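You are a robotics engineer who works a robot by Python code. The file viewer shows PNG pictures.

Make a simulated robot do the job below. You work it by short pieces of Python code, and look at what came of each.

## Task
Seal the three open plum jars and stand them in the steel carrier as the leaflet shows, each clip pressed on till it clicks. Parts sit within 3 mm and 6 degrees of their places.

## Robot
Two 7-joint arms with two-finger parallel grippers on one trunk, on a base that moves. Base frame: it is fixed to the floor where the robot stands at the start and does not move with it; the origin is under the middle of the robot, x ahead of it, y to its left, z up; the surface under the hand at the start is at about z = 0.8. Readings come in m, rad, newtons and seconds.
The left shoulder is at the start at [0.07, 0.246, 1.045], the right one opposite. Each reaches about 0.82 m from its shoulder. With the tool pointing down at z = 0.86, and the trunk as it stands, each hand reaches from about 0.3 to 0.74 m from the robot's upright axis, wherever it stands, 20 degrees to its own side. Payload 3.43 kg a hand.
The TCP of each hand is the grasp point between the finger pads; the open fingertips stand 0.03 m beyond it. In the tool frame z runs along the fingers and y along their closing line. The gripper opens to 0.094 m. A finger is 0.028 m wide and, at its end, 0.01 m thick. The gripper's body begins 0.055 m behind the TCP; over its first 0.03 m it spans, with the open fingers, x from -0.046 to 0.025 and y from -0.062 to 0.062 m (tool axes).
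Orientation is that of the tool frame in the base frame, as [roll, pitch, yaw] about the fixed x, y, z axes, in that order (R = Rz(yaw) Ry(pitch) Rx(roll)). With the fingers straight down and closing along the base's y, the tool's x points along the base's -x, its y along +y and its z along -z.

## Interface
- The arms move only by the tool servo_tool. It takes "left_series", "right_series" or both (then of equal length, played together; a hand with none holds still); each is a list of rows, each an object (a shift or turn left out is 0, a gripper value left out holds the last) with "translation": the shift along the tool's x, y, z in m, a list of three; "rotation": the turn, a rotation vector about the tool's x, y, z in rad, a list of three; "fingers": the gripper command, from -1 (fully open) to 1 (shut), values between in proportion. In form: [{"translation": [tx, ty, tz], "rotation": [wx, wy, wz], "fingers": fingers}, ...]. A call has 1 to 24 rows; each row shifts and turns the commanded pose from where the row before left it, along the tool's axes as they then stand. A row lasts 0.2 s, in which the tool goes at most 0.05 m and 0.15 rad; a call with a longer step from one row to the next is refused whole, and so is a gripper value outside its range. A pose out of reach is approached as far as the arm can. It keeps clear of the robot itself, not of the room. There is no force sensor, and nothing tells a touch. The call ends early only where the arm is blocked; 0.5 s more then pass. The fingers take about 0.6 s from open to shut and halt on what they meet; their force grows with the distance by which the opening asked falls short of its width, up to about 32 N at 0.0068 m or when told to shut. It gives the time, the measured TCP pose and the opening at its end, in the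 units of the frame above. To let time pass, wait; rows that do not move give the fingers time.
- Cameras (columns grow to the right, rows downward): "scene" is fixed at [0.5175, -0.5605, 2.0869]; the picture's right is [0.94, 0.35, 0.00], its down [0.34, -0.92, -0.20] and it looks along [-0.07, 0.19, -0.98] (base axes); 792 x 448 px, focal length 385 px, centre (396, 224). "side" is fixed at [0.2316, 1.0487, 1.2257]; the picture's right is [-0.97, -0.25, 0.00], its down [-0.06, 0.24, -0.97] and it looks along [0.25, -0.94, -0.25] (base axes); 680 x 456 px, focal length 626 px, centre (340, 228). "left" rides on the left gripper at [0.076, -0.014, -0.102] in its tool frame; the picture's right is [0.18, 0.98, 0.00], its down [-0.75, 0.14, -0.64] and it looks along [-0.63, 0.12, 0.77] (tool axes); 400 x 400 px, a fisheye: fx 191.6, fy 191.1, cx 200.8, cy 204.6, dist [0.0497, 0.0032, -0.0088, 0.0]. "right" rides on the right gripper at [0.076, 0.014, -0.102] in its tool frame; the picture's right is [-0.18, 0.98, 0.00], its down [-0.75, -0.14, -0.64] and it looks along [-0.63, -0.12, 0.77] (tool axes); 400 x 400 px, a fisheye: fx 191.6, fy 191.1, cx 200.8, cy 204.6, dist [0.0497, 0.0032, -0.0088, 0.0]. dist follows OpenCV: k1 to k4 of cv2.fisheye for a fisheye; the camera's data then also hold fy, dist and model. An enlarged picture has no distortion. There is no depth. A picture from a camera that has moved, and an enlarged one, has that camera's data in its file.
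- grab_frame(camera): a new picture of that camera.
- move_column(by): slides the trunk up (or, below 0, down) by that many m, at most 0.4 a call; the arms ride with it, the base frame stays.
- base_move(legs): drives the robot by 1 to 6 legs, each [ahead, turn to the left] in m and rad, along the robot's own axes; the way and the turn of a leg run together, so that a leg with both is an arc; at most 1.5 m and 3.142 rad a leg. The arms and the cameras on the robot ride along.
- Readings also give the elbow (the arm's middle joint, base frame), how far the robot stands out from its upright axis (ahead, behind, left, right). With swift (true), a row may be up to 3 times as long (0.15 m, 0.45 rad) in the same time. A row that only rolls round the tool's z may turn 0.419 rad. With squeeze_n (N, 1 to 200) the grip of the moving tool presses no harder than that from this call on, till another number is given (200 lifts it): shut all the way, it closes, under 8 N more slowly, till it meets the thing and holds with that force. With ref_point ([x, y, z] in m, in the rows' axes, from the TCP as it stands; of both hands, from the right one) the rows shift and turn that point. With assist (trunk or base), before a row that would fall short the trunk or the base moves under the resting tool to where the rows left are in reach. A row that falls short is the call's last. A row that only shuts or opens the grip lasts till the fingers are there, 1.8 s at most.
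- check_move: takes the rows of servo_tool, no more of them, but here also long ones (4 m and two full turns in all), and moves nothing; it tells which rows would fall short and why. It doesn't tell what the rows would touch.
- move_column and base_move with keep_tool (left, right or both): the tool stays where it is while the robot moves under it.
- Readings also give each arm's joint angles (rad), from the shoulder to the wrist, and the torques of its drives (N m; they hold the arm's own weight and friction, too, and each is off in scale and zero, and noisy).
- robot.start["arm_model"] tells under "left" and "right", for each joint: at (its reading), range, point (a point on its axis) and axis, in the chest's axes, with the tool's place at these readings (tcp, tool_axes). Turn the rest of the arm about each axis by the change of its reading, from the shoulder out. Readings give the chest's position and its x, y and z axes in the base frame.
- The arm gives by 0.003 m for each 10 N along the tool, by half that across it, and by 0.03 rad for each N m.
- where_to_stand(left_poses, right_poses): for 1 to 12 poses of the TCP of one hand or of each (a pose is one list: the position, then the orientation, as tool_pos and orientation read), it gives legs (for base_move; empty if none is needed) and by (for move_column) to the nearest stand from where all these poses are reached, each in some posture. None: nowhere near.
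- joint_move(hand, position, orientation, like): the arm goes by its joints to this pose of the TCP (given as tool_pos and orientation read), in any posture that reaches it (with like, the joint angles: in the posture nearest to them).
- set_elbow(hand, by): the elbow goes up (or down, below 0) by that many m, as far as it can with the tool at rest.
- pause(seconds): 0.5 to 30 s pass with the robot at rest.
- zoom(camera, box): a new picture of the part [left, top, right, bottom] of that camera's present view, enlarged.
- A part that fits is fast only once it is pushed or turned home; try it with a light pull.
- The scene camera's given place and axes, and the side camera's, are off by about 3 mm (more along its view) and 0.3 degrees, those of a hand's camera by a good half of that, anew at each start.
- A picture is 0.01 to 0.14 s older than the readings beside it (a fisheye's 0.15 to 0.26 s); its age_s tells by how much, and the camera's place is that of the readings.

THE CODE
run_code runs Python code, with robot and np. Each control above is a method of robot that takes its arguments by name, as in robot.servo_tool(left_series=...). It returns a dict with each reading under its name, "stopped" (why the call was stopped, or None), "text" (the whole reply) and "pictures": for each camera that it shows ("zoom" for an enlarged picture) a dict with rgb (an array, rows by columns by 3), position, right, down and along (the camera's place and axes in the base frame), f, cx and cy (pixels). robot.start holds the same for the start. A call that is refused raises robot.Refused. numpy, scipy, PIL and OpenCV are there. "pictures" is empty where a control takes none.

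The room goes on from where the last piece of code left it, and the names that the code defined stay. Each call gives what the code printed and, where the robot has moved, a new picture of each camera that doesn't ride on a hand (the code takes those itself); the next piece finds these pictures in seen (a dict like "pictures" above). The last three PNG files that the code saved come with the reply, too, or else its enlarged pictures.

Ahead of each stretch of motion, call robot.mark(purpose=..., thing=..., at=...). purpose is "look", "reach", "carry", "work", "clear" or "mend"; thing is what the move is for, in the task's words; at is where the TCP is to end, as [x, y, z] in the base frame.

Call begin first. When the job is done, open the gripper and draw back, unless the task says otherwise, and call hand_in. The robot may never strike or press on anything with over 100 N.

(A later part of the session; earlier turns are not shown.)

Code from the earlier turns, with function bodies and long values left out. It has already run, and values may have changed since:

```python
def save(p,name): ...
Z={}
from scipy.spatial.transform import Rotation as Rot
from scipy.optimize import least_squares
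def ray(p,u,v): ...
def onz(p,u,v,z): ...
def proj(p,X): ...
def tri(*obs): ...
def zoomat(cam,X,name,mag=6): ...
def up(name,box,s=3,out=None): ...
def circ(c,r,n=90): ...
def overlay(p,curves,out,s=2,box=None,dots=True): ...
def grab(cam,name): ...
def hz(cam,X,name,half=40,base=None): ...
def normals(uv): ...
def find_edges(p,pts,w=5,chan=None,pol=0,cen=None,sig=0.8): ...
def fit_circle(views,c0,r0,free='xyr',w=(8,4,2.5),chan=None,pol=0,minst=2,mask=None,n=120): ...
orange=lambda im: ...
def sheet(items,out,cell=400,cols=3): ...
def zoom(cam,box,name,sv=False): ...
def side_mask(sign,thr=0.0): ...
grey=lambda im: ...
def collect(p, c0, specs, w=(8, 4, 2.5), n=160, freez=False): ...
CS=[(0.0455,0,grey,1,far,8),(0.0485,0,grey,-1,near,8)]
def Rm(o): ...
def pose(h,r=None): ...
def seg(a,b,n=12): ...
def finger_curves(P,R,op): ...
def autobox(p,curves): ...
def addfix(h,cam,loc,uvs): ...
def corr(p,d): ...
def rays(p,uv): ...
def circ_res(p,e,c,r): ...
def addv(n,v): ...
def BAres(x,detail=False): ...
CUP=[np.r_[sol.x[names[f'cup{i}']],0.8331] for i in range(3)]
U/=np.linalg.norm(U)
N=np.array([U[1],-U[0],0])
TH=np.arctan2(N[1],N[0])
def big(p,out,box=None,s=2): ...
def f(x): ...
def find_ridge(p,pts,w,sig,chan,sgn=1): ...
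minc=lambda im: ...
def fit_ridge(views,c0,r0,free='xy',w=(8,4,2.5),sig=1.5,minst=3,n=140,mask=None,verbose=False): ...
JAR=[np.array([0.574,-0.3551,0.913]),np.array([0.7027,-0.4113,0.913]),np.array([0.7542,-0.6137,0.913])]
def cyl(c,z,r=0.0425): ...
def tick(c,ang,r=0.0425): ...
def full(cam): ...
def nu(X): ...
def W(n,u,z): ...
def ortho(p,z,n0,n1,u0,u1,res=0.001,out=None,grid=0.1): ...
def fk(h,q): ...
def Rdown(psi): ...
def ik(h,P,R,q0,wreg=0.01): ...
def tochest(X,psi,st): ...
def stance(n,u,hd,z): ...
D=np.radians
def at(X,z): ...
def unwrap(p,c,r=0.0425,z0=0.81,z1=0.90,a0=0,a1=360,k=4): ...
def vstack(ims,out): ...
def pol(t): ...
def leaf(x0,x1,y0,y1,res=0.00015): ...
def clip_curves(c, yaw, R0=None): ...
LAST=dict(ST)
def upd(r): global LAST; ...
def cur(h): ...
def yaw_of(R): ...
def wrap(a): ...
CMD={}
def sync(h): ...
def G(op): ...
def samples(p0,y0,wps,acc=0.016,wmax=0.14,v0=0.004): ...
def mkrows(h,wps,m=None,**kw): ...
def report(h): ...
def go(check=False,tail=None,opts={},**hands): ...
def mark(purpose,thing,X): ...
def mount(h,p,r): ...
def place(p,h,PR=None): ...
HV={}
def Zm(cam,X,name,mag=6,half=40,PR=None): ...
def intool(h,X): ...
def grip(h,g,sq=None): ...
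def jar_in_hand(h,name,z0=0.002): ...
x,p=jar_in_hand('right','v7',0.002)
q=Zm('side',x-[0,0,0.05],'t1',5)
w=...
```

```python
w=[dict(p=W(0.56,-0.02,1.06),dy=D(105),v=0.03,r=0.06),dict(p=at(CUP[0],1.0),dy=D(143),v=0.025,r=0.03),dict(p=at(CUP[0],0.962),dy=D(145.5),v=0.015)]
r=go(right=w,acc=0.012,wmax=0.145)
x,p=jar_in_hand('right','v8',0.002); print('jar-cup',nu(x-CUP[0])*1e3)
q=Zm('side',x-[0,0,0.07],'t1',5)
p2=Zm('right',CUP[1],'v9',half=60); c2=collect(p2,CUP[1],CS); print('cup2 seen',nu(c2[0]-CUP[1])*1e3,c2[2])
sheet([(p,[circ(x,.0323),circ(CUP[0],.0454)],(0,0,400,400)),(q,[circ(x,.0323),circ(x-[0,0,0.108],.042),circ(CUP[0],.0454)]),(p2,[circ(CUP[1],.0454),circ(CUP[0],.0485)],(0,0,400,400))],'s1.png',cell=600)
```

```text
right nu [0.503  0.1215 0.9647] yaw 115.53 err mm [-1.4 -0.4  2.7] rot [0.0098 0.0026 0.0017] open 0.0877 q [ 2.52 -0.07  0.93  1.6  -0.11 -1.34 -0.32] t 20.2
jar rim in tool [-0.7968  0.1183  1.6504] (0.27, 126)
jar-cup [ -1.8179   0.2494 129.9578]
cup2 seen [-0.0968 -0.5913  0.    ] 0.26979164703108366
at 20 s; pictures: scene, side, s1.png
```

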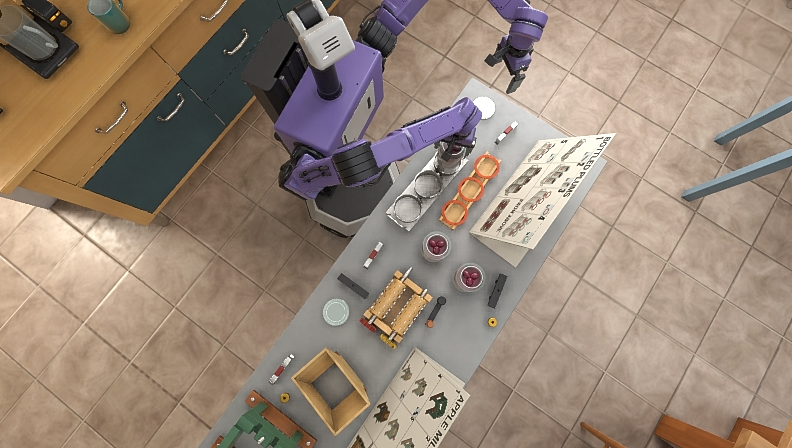

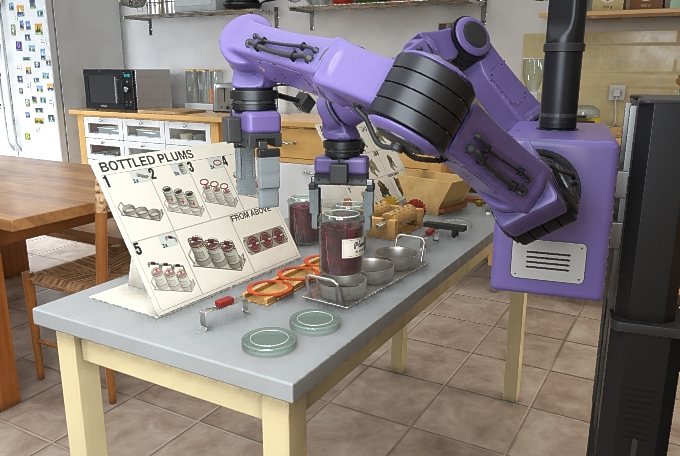

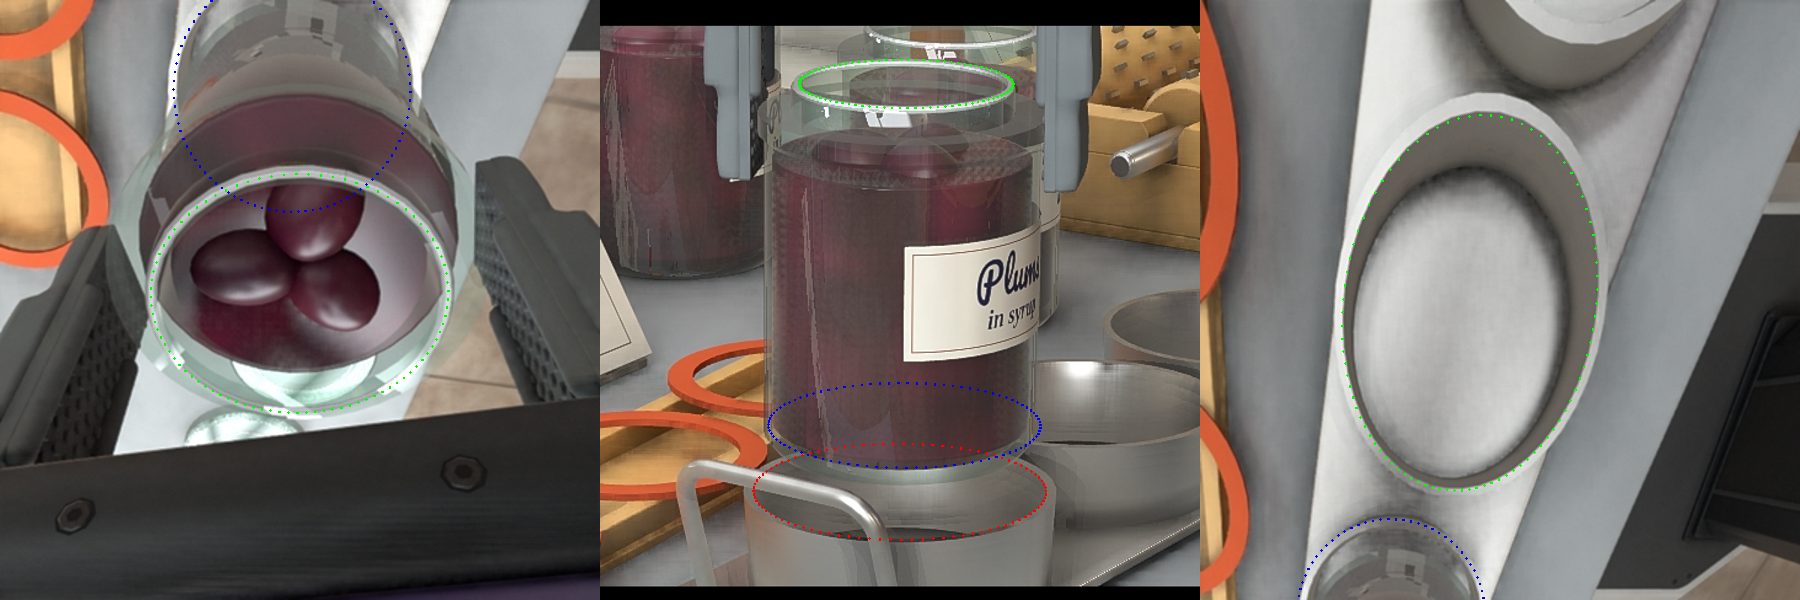

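```python
def circ3(c,r,A,n=90):
    a=np.linspace(0,2*np.pi,n); return np.array(c)+r*(np.cos(a)[:,None]*A[:,0]+np.sin(a)[:,None]*A[:,1])
def fit_ridge3(views,c0,r,w=(6,3,2.5),sig=1.5,minst=3,n=160):
    x=np.r_[c0,0,0]
    mk=lambda x: circ3(x[:3],r,Rot.from_rotvec([x[3],x[4],0]).as_matrix(),n)
    for ww in w:
        E=[]
        for p in views:
            e,nn,st,ok=find_ridge(p,mk(x),ww,sig,minc); E.append((p,e,nn,ok&(st>minst)))
        res=lambda x: np.concatenate([((proj(p,mk(x))-e)*nn).sum(1)[ok] for p,e,nn,ok in E])
        s=least_squares(res,x,loss='cauchy',f_scale=0.5,x_scale=[.001]*3+[.02]*2); x=s.x
    return x,round(float(np.median(abs(s.fun))),2),len(s.fun)
for nm in('v5','v6','v7','v8'):
    cam,pp,(P,R)=HV[nm]; xx,m,n=fit_ridge3([Z[nm]],P+R@[0,0,.002],0.0323,sig=2); print(nm,R.T@(xx[:3]-P)*1e3,'world tilt',xx[3:],m,n)
q=Zm('side',x,'t2',6); xx,m,n=fit_ridge3([q],x,0.0323); print('side',xx,m,n)
t=Zm('scene',x-[0,0,0.08],'t3',6)
sheet([(t,[circ(x,.0323),circ(x-[0,0,0.108],.042),circ(CUP[0],.0485)]),(Z['t1'],[circ(x-[0,0,.04],.0425),circ(x-[0,0,0.073],.0425),circ(x-[0,0,0.108],.042)])],'s1.png',cell=800)
unwrap(Z['t1'],x,z0=x[2]-0.083,z1=x[2]-0.028,a0=20,a1=220,k=6).save('s2.png')
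```

```text
v5 [-0.3164  0.0801  1.9537] world tilt [-0.0053  0.0053] 0.25 157
v6 [-0.3474  0.2231  2.0272] world tilt [-0.0061 -0.0007] 0.25 160
v7 [-0.4547  0.1812  2.1818] world tilt [-0.0058 -0.0085] 0.26 156
v8 [-0.8479  0.1244  1.6735] world tilt [ 0.0046 -0.0085] 0.26 144
side [ 0.5097 -0.0301  0.9676  0.0178  0.0013] 0.26 146
at 20 s; pictures: s1.png, s2.png
```

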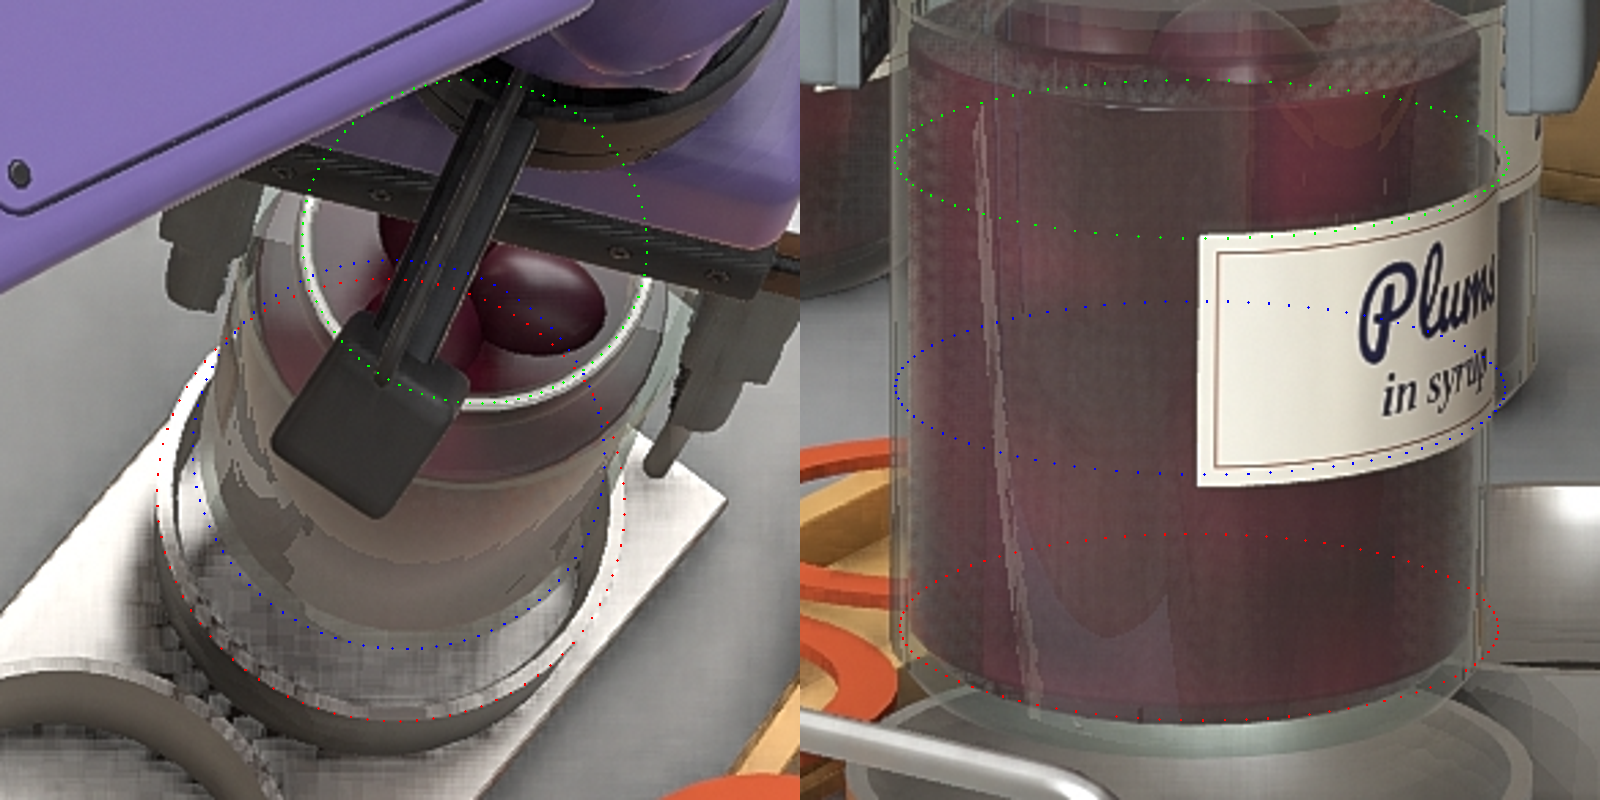

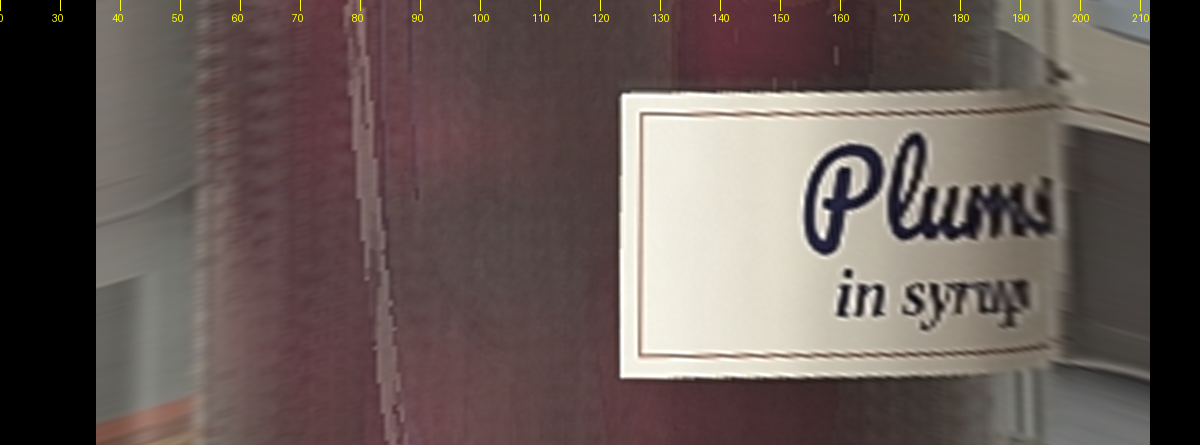

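```python
def syncfull(h):
    P,R=cur(h); CMD[h]=(P.copy(),R.copy())
syncfull('right')
tgt=CUP[0]+N*0.0002+U*(-0.0007)
r=go(right=[dict(p=at(tgt,0.95),yaw=115.5,v=0.012,r=0.005),dict(p=at(tgt,0.917),v=0.01)],acc=0.006,v0=0.003)
print(LAST['right_joint torques'])
x,p=jar_in_hand('right','v10',0.002); print('jar-cup',nu(x-CUP[0])*1e3,x)
q=Zm('side',x-[0,0,0.05],'t1',5); xs=fit_ridge([q],x,0.0323,'xy'); print(xs)
t=Zm('scene',x-[0,0,0.06],'t3',6)
sheet([(q,[circ(x,.0323),circ(at(CUP[0],0.833),.042),circ(CUP[0],.0485)]),(t,[circ(x,.0323),circ(at(CUP[0],0.833),.042),circ(CUP[0],.0485)])],'s1.png',cell=800)
```

```text
right nu [0.5054 0.1202 0.9213] yaw 115.35 err mm [ 0.8 -1.1  4.3] rot [-0.0047 -0.0031 -0.0025] open 0.0877 q [ 2.47 -0.11  0.88  1.63 -0.18 -1.23 -0.34] t 21.8
[9.75, 4.18, 2.49, -3.44, 0.43, -0.01, 0.1]
jar rim in tool [-0.9557 -0.0035  1.7894] (0.45, 126)
jar-cup [ 0.6392 -0.9559 86.4059] [ 0.5165 -0.0537  0.9195]
(array([ 0.5179, -0.0543,  0.9195,  0.0323]), 0.48, 138)
at 22 s; pictures: scene, side, s1.png
```

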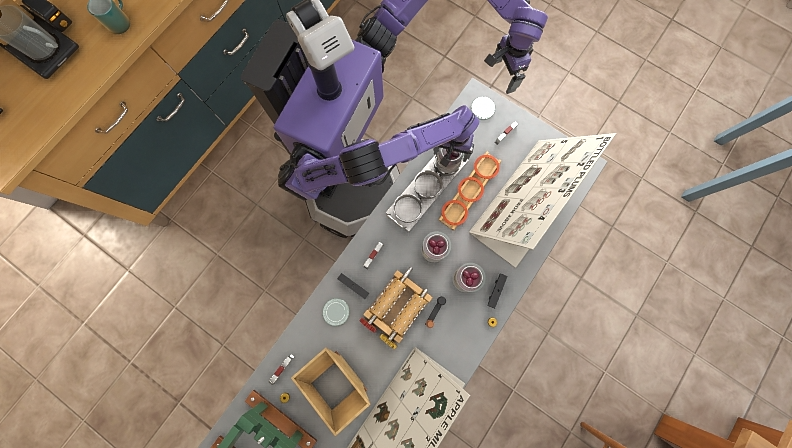

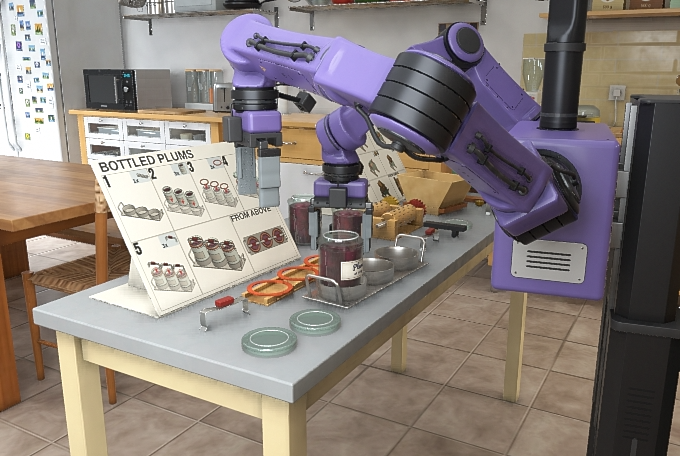

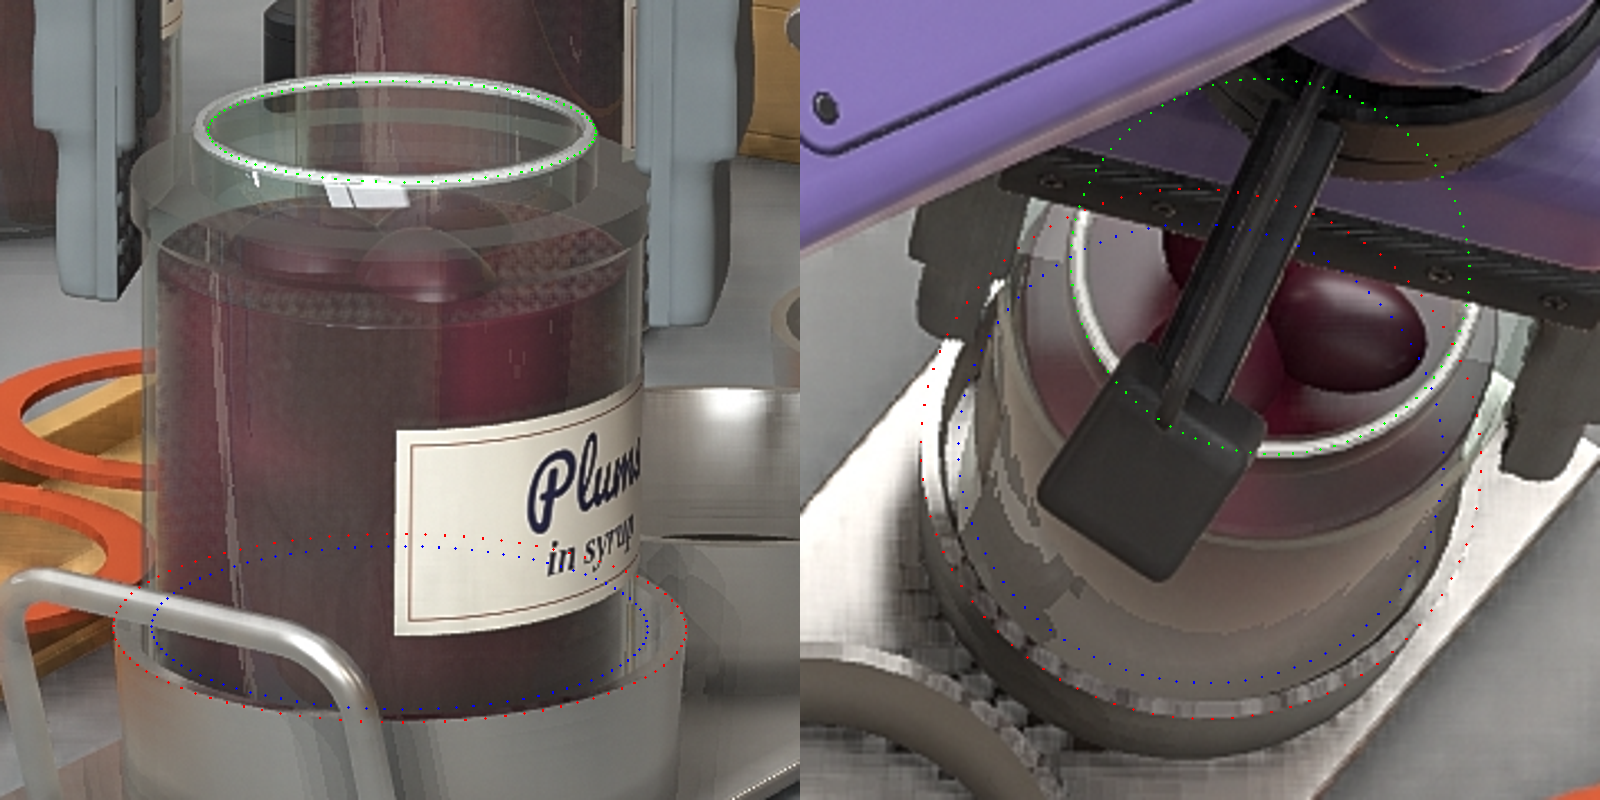

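```python
q=Zm('side',x,'t2',6); t=Z['t3']
xx=fit_ridge([q,t],x,0.0323,'xyz',minst=8); print(xx,nu(xx[0][:3]-CUP[0])*1e3)
print(fit_ridge3([q,t],xx[0][:3],0.0323,minst=8))
cc=collect(t,CUP[0],CS,w=(4,3)); print('cup in scene',nu(cc[0]-CUP[0])*1e3,cc[2],[len(o) for o in cc[1]])
t2=Zm('scene',CUP[2],'t4',6); cc=collect(t2,CUP[2],CS,w=(4,3)); print('cup3 in scene',nu(cc[0]-CUP[2])*1e3,cc[2])
big(Zm('side',at(CUP[0],0.83),'t5',7),'s1.png')
```

```text
(array([ 0.5174, -0.0527,  0.92  ,  0.0323]), 0.28, 191) [ 1.1368  0.2345 86.8579]
(array([ 0.5174, -0.0527,  0.9199,  0.001 , -0.0042]), 0.26, 217)
cup in scene [0.0037 0.1183 0.    ] 0.25397231095229533 [33, 53]
cup3 in scene [-0.0235  0.009   0.    ] 0.016751557076857892
at 22 s; pictures: s1.png
```

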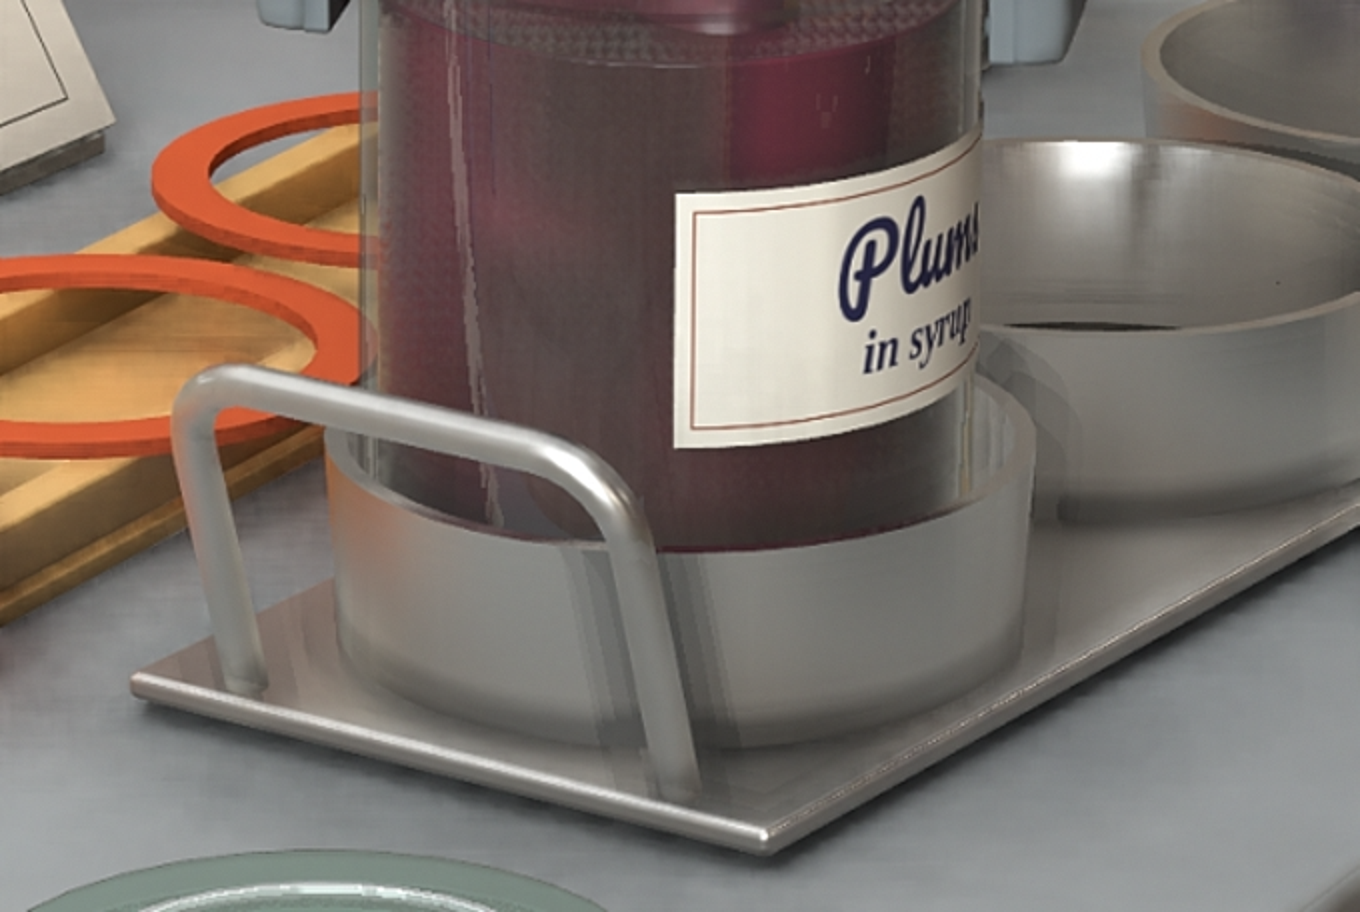

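```python
p=Z['v9']
cs=[circ(at(CUP[1],z),0.0454,70) for z in(0.803,0.807)]
overlay(p,cs,'s1.png',s=3,box=(60,40,300,340))
p=Z['t5']
def rect(z): 
    c=CUP[1]; k=[at(c+N*a*0.052+U*b*0.166,z) for a,b in((1,1),(-1,1),(-1,-1))]
    return np.concatenate([seg(k[0],k[1],20),seg(k[1],k[2],50)])
overlay(p,[rect(0.8),rect(0.804),circ(at(CUP[0],0.804),0.0485)],'s2.png',s=2.2)
print(LAST['text'])
```

```text
time_s: 21.8
left_tool_pos: [0.586, 0.1793, 1.0606]
left_orientation: [-3.14, -0.001, -2.439]
left_opening: 0.0941
left_joint angles: [2.567, 0.983, 0.915, 1.738, 1.368, 2.121, -2.466]
left_joint torques: [10.04, -4.22, 6.76, -3.72, -0.01, -0.04, 0.06]
left_elbow: [0.3203, 0.3701, 1.1881]
right_tool_pos: [0.5166, -0.0546, 0.9213]
right_orientation: [-3.139, -0.005, -1.467]
right_opening: 0.0877
right_joint angles: [2.471, -0.112, 0.885, 1.63, -0.182, -1.225, -0.339]
right_joint torques: [9.75, 4.18, 2.49, -3.44, 0.43, -0.01, 0.1]
right_elbow: [0.3392, -0.2979, 1.2597]
right joints allow a turn about the tool's z of: [0.873, -3.84]
trunk travel left (down, up): [-0.626, 0.214]
robot x, y, heading: [0.0928, -0.0802, -0.092]
stands out: [0.52, 0.272, 0.552, 0.309]
chest position: [0.0956, -0.0843, 1.0465]
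chest axes: [[0.9963, -0.0862, 0.0003], [0.0862, 0.9963, 0.0003], [-0.0003, -0.0003, 1.0]]
at 22 s; pictures: s1.png, s2.png
```

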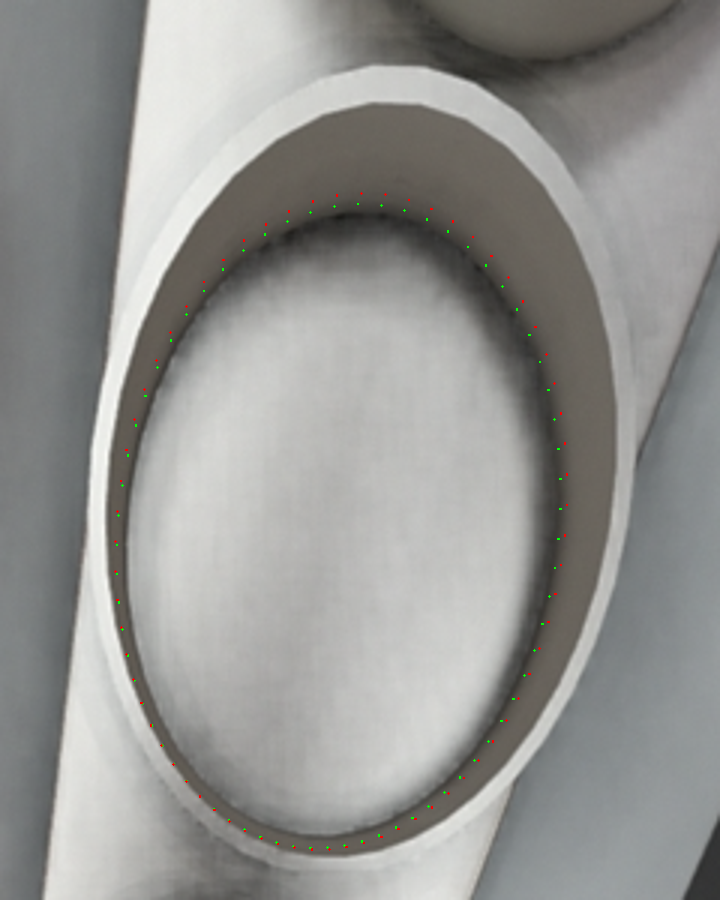

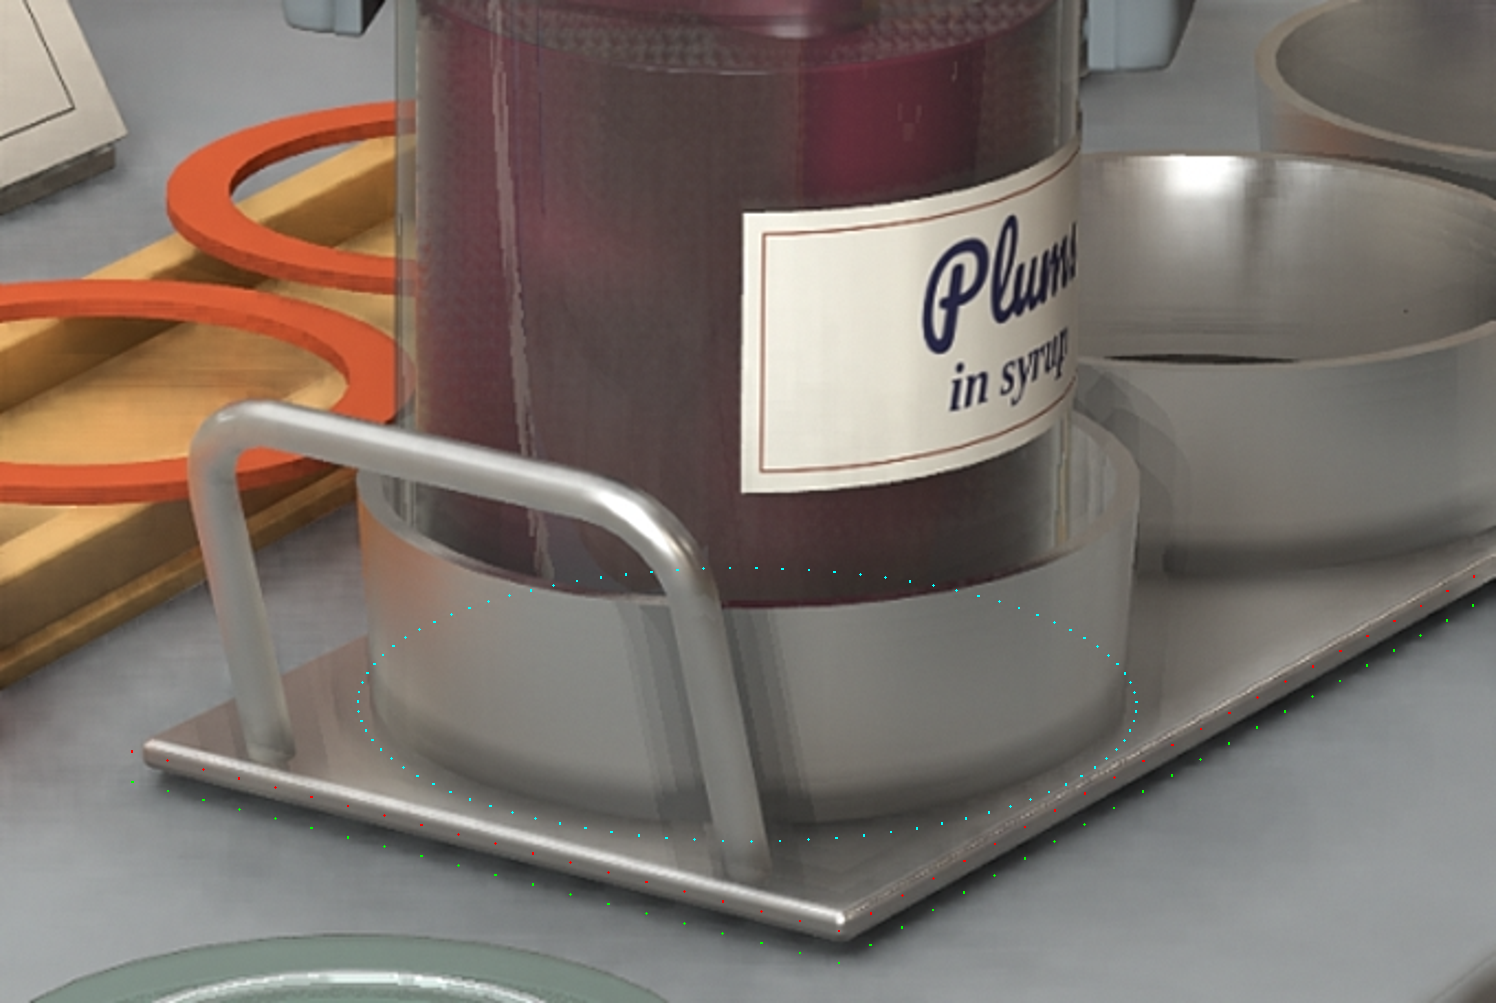

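```python
mark('clear','far plum jar',at(CUP[0],0.98))
grip('right',-1)
sync('right'); P0=CMD['right'][0]
mark('reach','second plum jar',at(JAR[1],0.914))
w=[dict(p=at(P0,0.995),v=0.03,r=0.035),dict(p=W(0.67,-0.10,0.995),yaw=110,r=0.08),dict(p=at(JAR[1],0.99),yaw=106.5,r=0.03),dict(p=at(JAR[1],0.96),v=0.02)]
go(check=True,right=w)
r=go(right=w)
def see_jar(h,X,name,half=62):
    p=Zm(h,X,name,half=half); x=fit_ridge([p],X,0.0323,'xyz',sig=2,w=(12,6,3)); print('jar seen',nu(x[0][:3]-X)*1e3,x[1:],'in tool',intool(h,x[0][:3])*1e3); return x[0][:3],p
x,p=see_jar('right',JAR[1],'v11')
def placed_jar(i,z=0.92):
    X=at(CUP[i],z); q=Zm('side',X,'t2',6); t=Zm('scene',X,'t3',6); xx=fit_ridge([q,t],X,0.0323,'xyz',minst=8); print('placed',i,xx,nu(xx[0][:3]-CUP[i])*1e3); return xx[0][:3],q,t
PJ={}
PJ[0],q,t=placed_jar(0)
sheet([(p,[circ(x,.0323),circ(x-[0,0,.008],.044)],(0,0,400,400)),(q,[circ(PJ[0],.0323),circ(PJ[0]-[0,0,.008],.044)]),(t,[circ(PJ[0],.0323),circ(CUP[0],.0485)])],'s1.png',cell=500)
```

```text
right nu [0.5053 0.121  0.9163] yaw 115.35 err mm [ 0.8 -0.3 -0.7] rot [-0.0047 -0.0031 -0.0025] open 0.0941 q [ 2.46 -0.12  0.88  1.63 -0.19 -1.21 -0.34] t 23.1
15 rows
every row is in reach
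right nu [ 0.7987 -0.1534  0.9632] yaw 106.3 err mm [-0.8  1.   3.2] rot [-0.0083 -0.0052 -0.0034] open 0.0941 q [ 2.22  0.38  0.58  1.04 -0.2  -1.66 -0.84] t 26.6
jar seen [-0.2261  0.4427  0.1188] (0.24, 140) in tool [ 0.2875 -0.0916 50.0864]
placed 0 (array([ 0.5182, -0.053 ,  0.9196,  0.0323]), 0.48, 280) [ 1.9728  0.2    86.4597]
at 27 s; pictures: scene, side, s1.png
```

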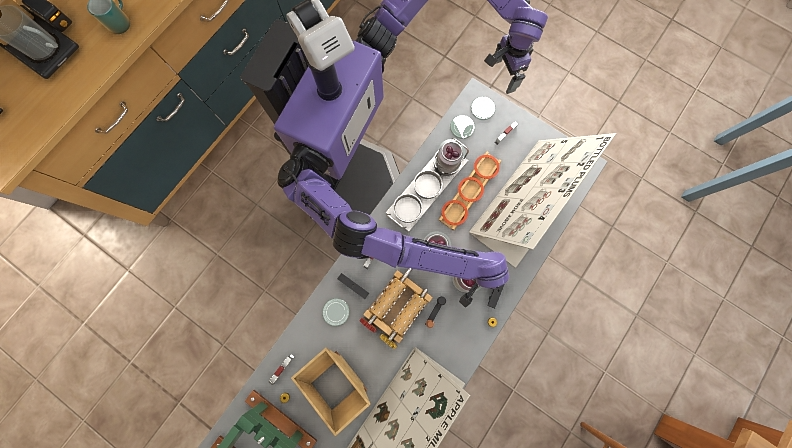

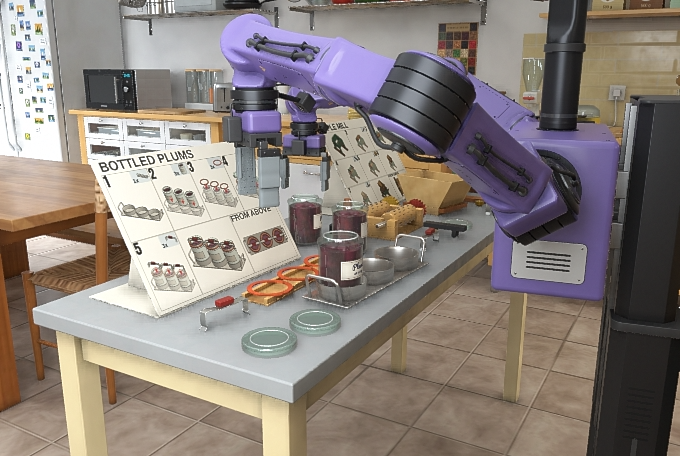

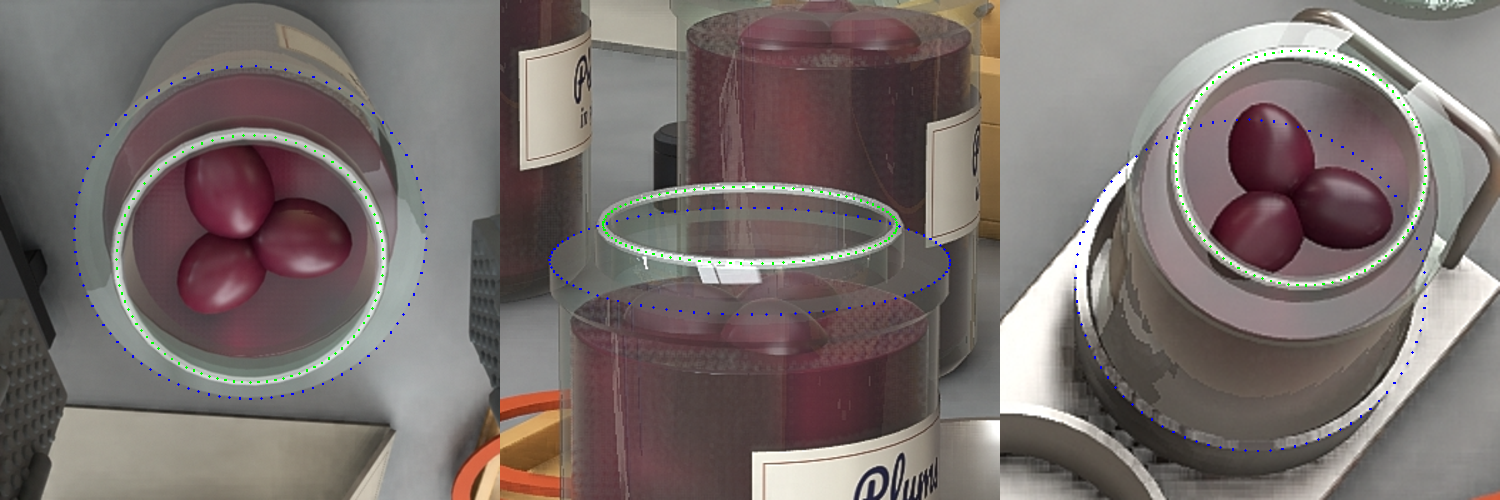

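```python
sync('right'); P0,R0=CMD['right']; CMD['right']=(P0,Rot.from_rotvec([-0.009,-0.003,0]).as_matrix()@R0)
r=go(right=[dict(p=at(x,0.945),yaw=106.5,v=0.02,r=0.01),dict(p=at(x,0.914),v=0.015)],acc=0.008)
x,p=jar_in_hand('right','v12',0.002)
if np.abs(intool('right',x)[:2]).max()<0.0025:
    grip('right',1); x,p=jar_in_hand('right','v13',0.002)
    mark('carry','second plum jar',at(CUP[1],0.92))
    sync('right'); P0=CMD['right'][0]
    w=[dict(p=at(P0,1.07),v=0.03,r=0.05),dict(p=W(0.66,-0.09,1.07),yaw=90,v=0.035,r=0.06),dict(p=at(CUP[1],1.055),yaw=76,v=0.03,r=0.035),dict(p=at(CUP[1],0.962),yaw=75,v=0.02)]
    go(check=True,right=w,acc=0.01)
```

```text
right nu [ 0.7993 -0.1532  0.9143] yaw 106.7 err mm [0.1 0.8 0.3] rot [0.0061 0.0013 0.0035] open 0.0941 q [ 2.14  0.41  0.6   1.08 -0.28 -1.54 -0.88] t 28.0
jar rim in tool [0.6514 0.5128 1.0164] (0.24, 122)
right nu [ 0.7995 -0.1535  0.9138] yaw 106.7 err mm [ 0.3  0.5 -0.2] rot [ 0.006  -0.0009  0.0035] open 0.0867 q [ 2.14  0.41  0.6   1.08 -0.29 -1.54 -0.88] t 28.7
jar rim in tool [0.4573 0.0079 0.2906] (0.28, 115)
22 rows
every row is in reach
at 29 s; pictures: scene, side, 186_zoom.png, 188_zoom.png
```

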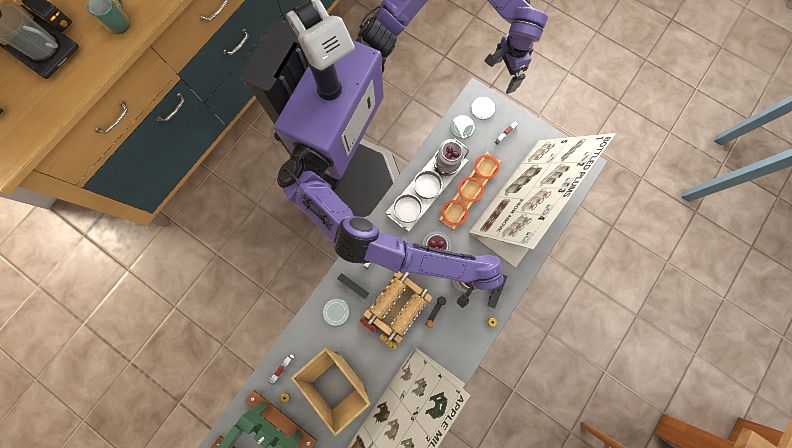

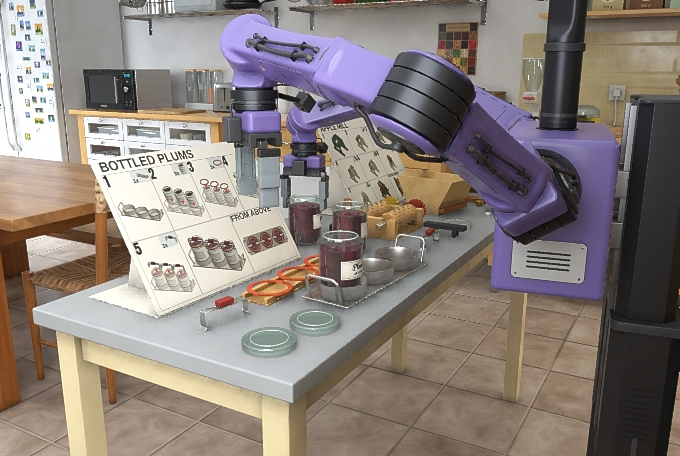

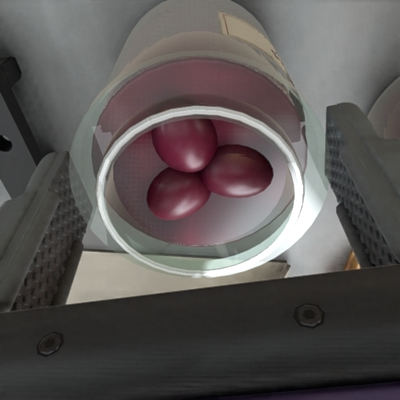

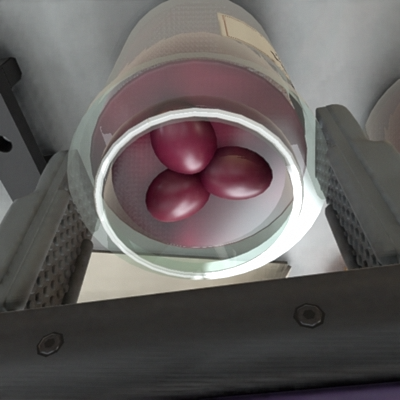

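```python
r=go(right=w,acc=0.01)
def hover_check(i,tag):
    x,p=jar_in_hand('right',tag,0.001); print('jar-cup',nu(x-CUP[i])*1e3)
    xx,m,n=fit_ridge3([p],x,0.0323,sig=2); print('tilt',xx[3:],m,n)
    q=Zm('side',x-[0,0,0.06],'t1',5); t=Zm('scene',x-[0,0,0.06],'t3',6)
    xs=fit_ridge3([q,t],x,0.0323,minst=8); print('fixed cams',nu(xs[0][:3]-CUP[i])*1e3,xs[0][3:],xs[1:])
    sheet([(p,[circ(x,.0323),circ(CUP[i],.0454)],(0,0,400,400)),(q,[circ(x,.0323),circ(x-[0,0,0.108],.042),circ(CUP[i],.0454)]),(t,[circ(x,.0323),circ(x-[0,0,0.108],.042),circ(CUP[i],.0485)])],'s1.png',cell=600)
    unwrap(q,x,z0=x[2]-0.083,z1=x[2]-0.028,a0=60,a1=220,k=6).save('s2.png')
    return x
x=hover_check(1,'v14')
```

```text
right nu [0.5044 0.0142 0.9609] yaw 75.02 err mm [ 0.1  0.2 -1.1] rot [ 0.003  -0.0027  0.0003] open 0.0867 q [ 2.64  0.25  0.86  1.98 -0.26 -1.26  0.36] t 33.7
jar rim in tool [0.2811 0.0704 0.2706] (0.25, 140)
jar-cup [ -0.0365  -0.0317 127.5283]
tilt [-0.0014  0.0086] 0.25 160
fixed cams [  0.6219  -0.4403 128.3397] [0.003  0.0041] (0.25, 183)
at 34 s; pictures: scene, side, s1.png, s2.png
```

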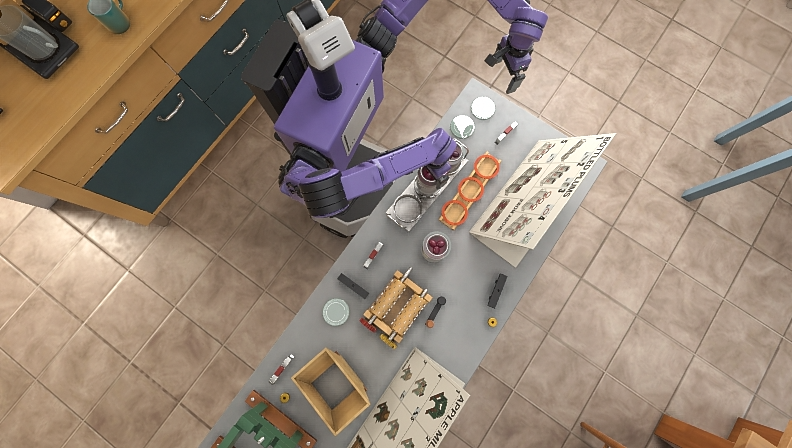

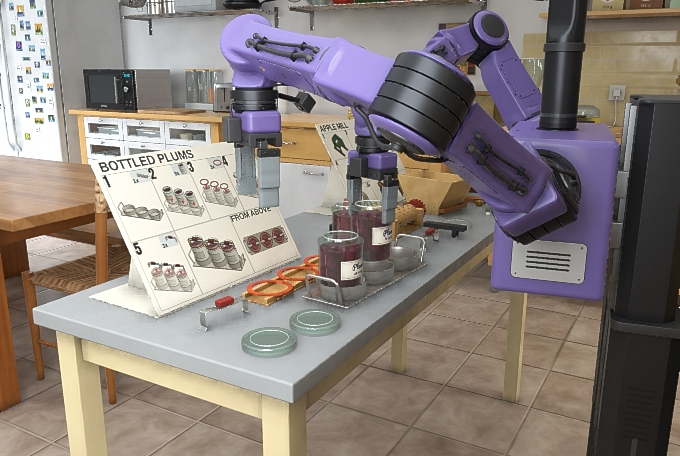

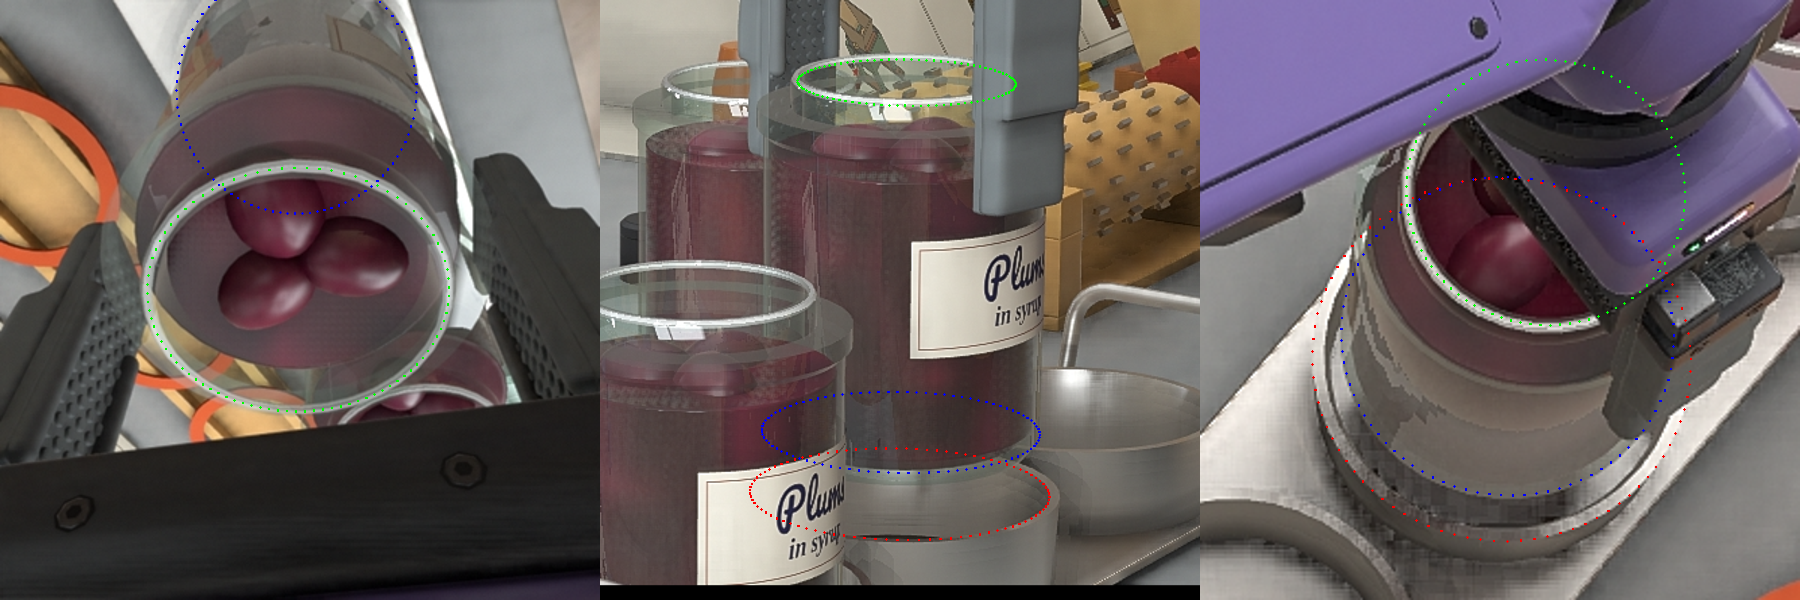

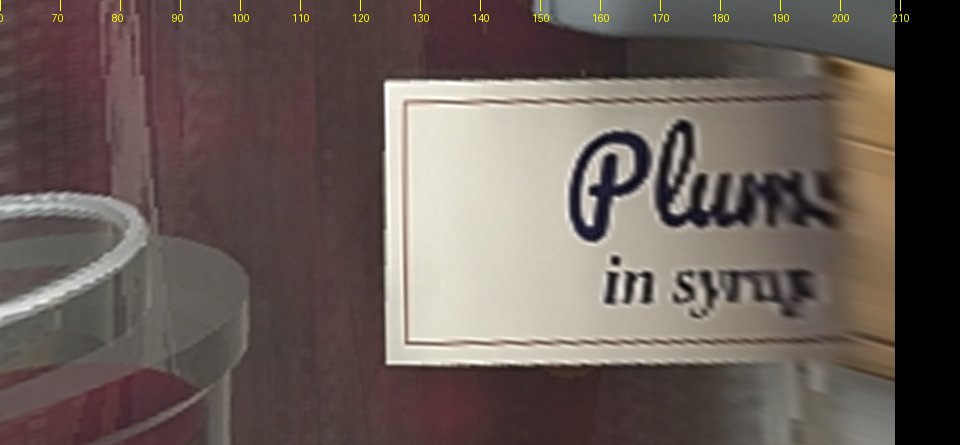

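```python
sync('right'); P0=CMD['right'][0]
r=go(right=[dict(p=at(P0,0.918),v=0.011)],acc=0.006,v0=0.003); print(LAST['right_joint torques'])
PJ[1],q,t=placed_jar(1)
if np.hypot(*(PJ[1]-CUP[1])[:2])<0.002 and PJ[1][2]<0.9208:
    mark('clear','second plum jar',at(CUP[1],0.98))
    grip('right',-1)
    sync('right'); P0=CMD['right'][0]
    mark('reach','third plum jar',at(JAR[0],0.914))
    w=[dict(p=at(P0,0.99),v=0.03,r=0.035),dict(p=at(JAR[0],0.99),yaw=110,r=0.03),dict(p=at(JAR[0],0.96),v=0.02)]
    r=go(right=w)
    x,p=see_jar('right',JAR[0],'v15')
    PJ[1],q,t=placed_jar(1)
    sheet([(p,[circ(x,.0323),circ(x-[0,0,.008],.044)],(0,0,400,400)),(q,[circ(PJ[1],.0323),circ(PJ[1]-[0,0,.008],.044)]),(t,[circ(PJ[1],.0323),circ(CUP[1],.0485)])],'s1.png',cell=500)
```

```text
right nu [0.5037 0.0133 0.919 ] yaw 74.96 err mm [-0.7 -0.9  1. ] rot [ 0.0061 -0.0035 -0.001 ] open 0.0867 q [ 2.59  0.21  0.81  2.01 -0.35 -1.13  0.34] t 35.6
[12.05, 2.51, 4.06, -5.44, 0.3, -0.14, 0.12]
placed 1 (array([ 0.4809, -0.1547,  0.9196,  0.0323]), 0.26, 160) [ 0.6635 -0.1553 86.5377]
right nu [0.5044 0.0139 0.9193] yaw 74.96 err mm [ 0.  -0.3  1.3] rot [ 0.0049 -0.0053 -0.001 ] open 0.094 q [ 2.58  0.21  0.81  2.01 -0.36 -1.12  0.34] t 36.2
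right nu [ 0.659  -0.1447  0.96  ] yaw 110.14 err mm [-0.3 -0.5  0. ] rot [-0.002  -0.0006  0.0024] open 0.094 q [ 2.46  0.72  0.75  1.77 -0.5  -1.6  -0.49] t 38.7
jar seen [ 0.115  -0.9591 -1.4145] (0.25, 139) in tool [ 0.4497 -0.2541 48.4157]
placed 1 (array([ 0.4808, -0.1548,  0.9197,  0.0323]), 0.25, 280) [ 0.574  -0.2052 86.5663]
at 39 s; pictures: scene, side, s1.png
```

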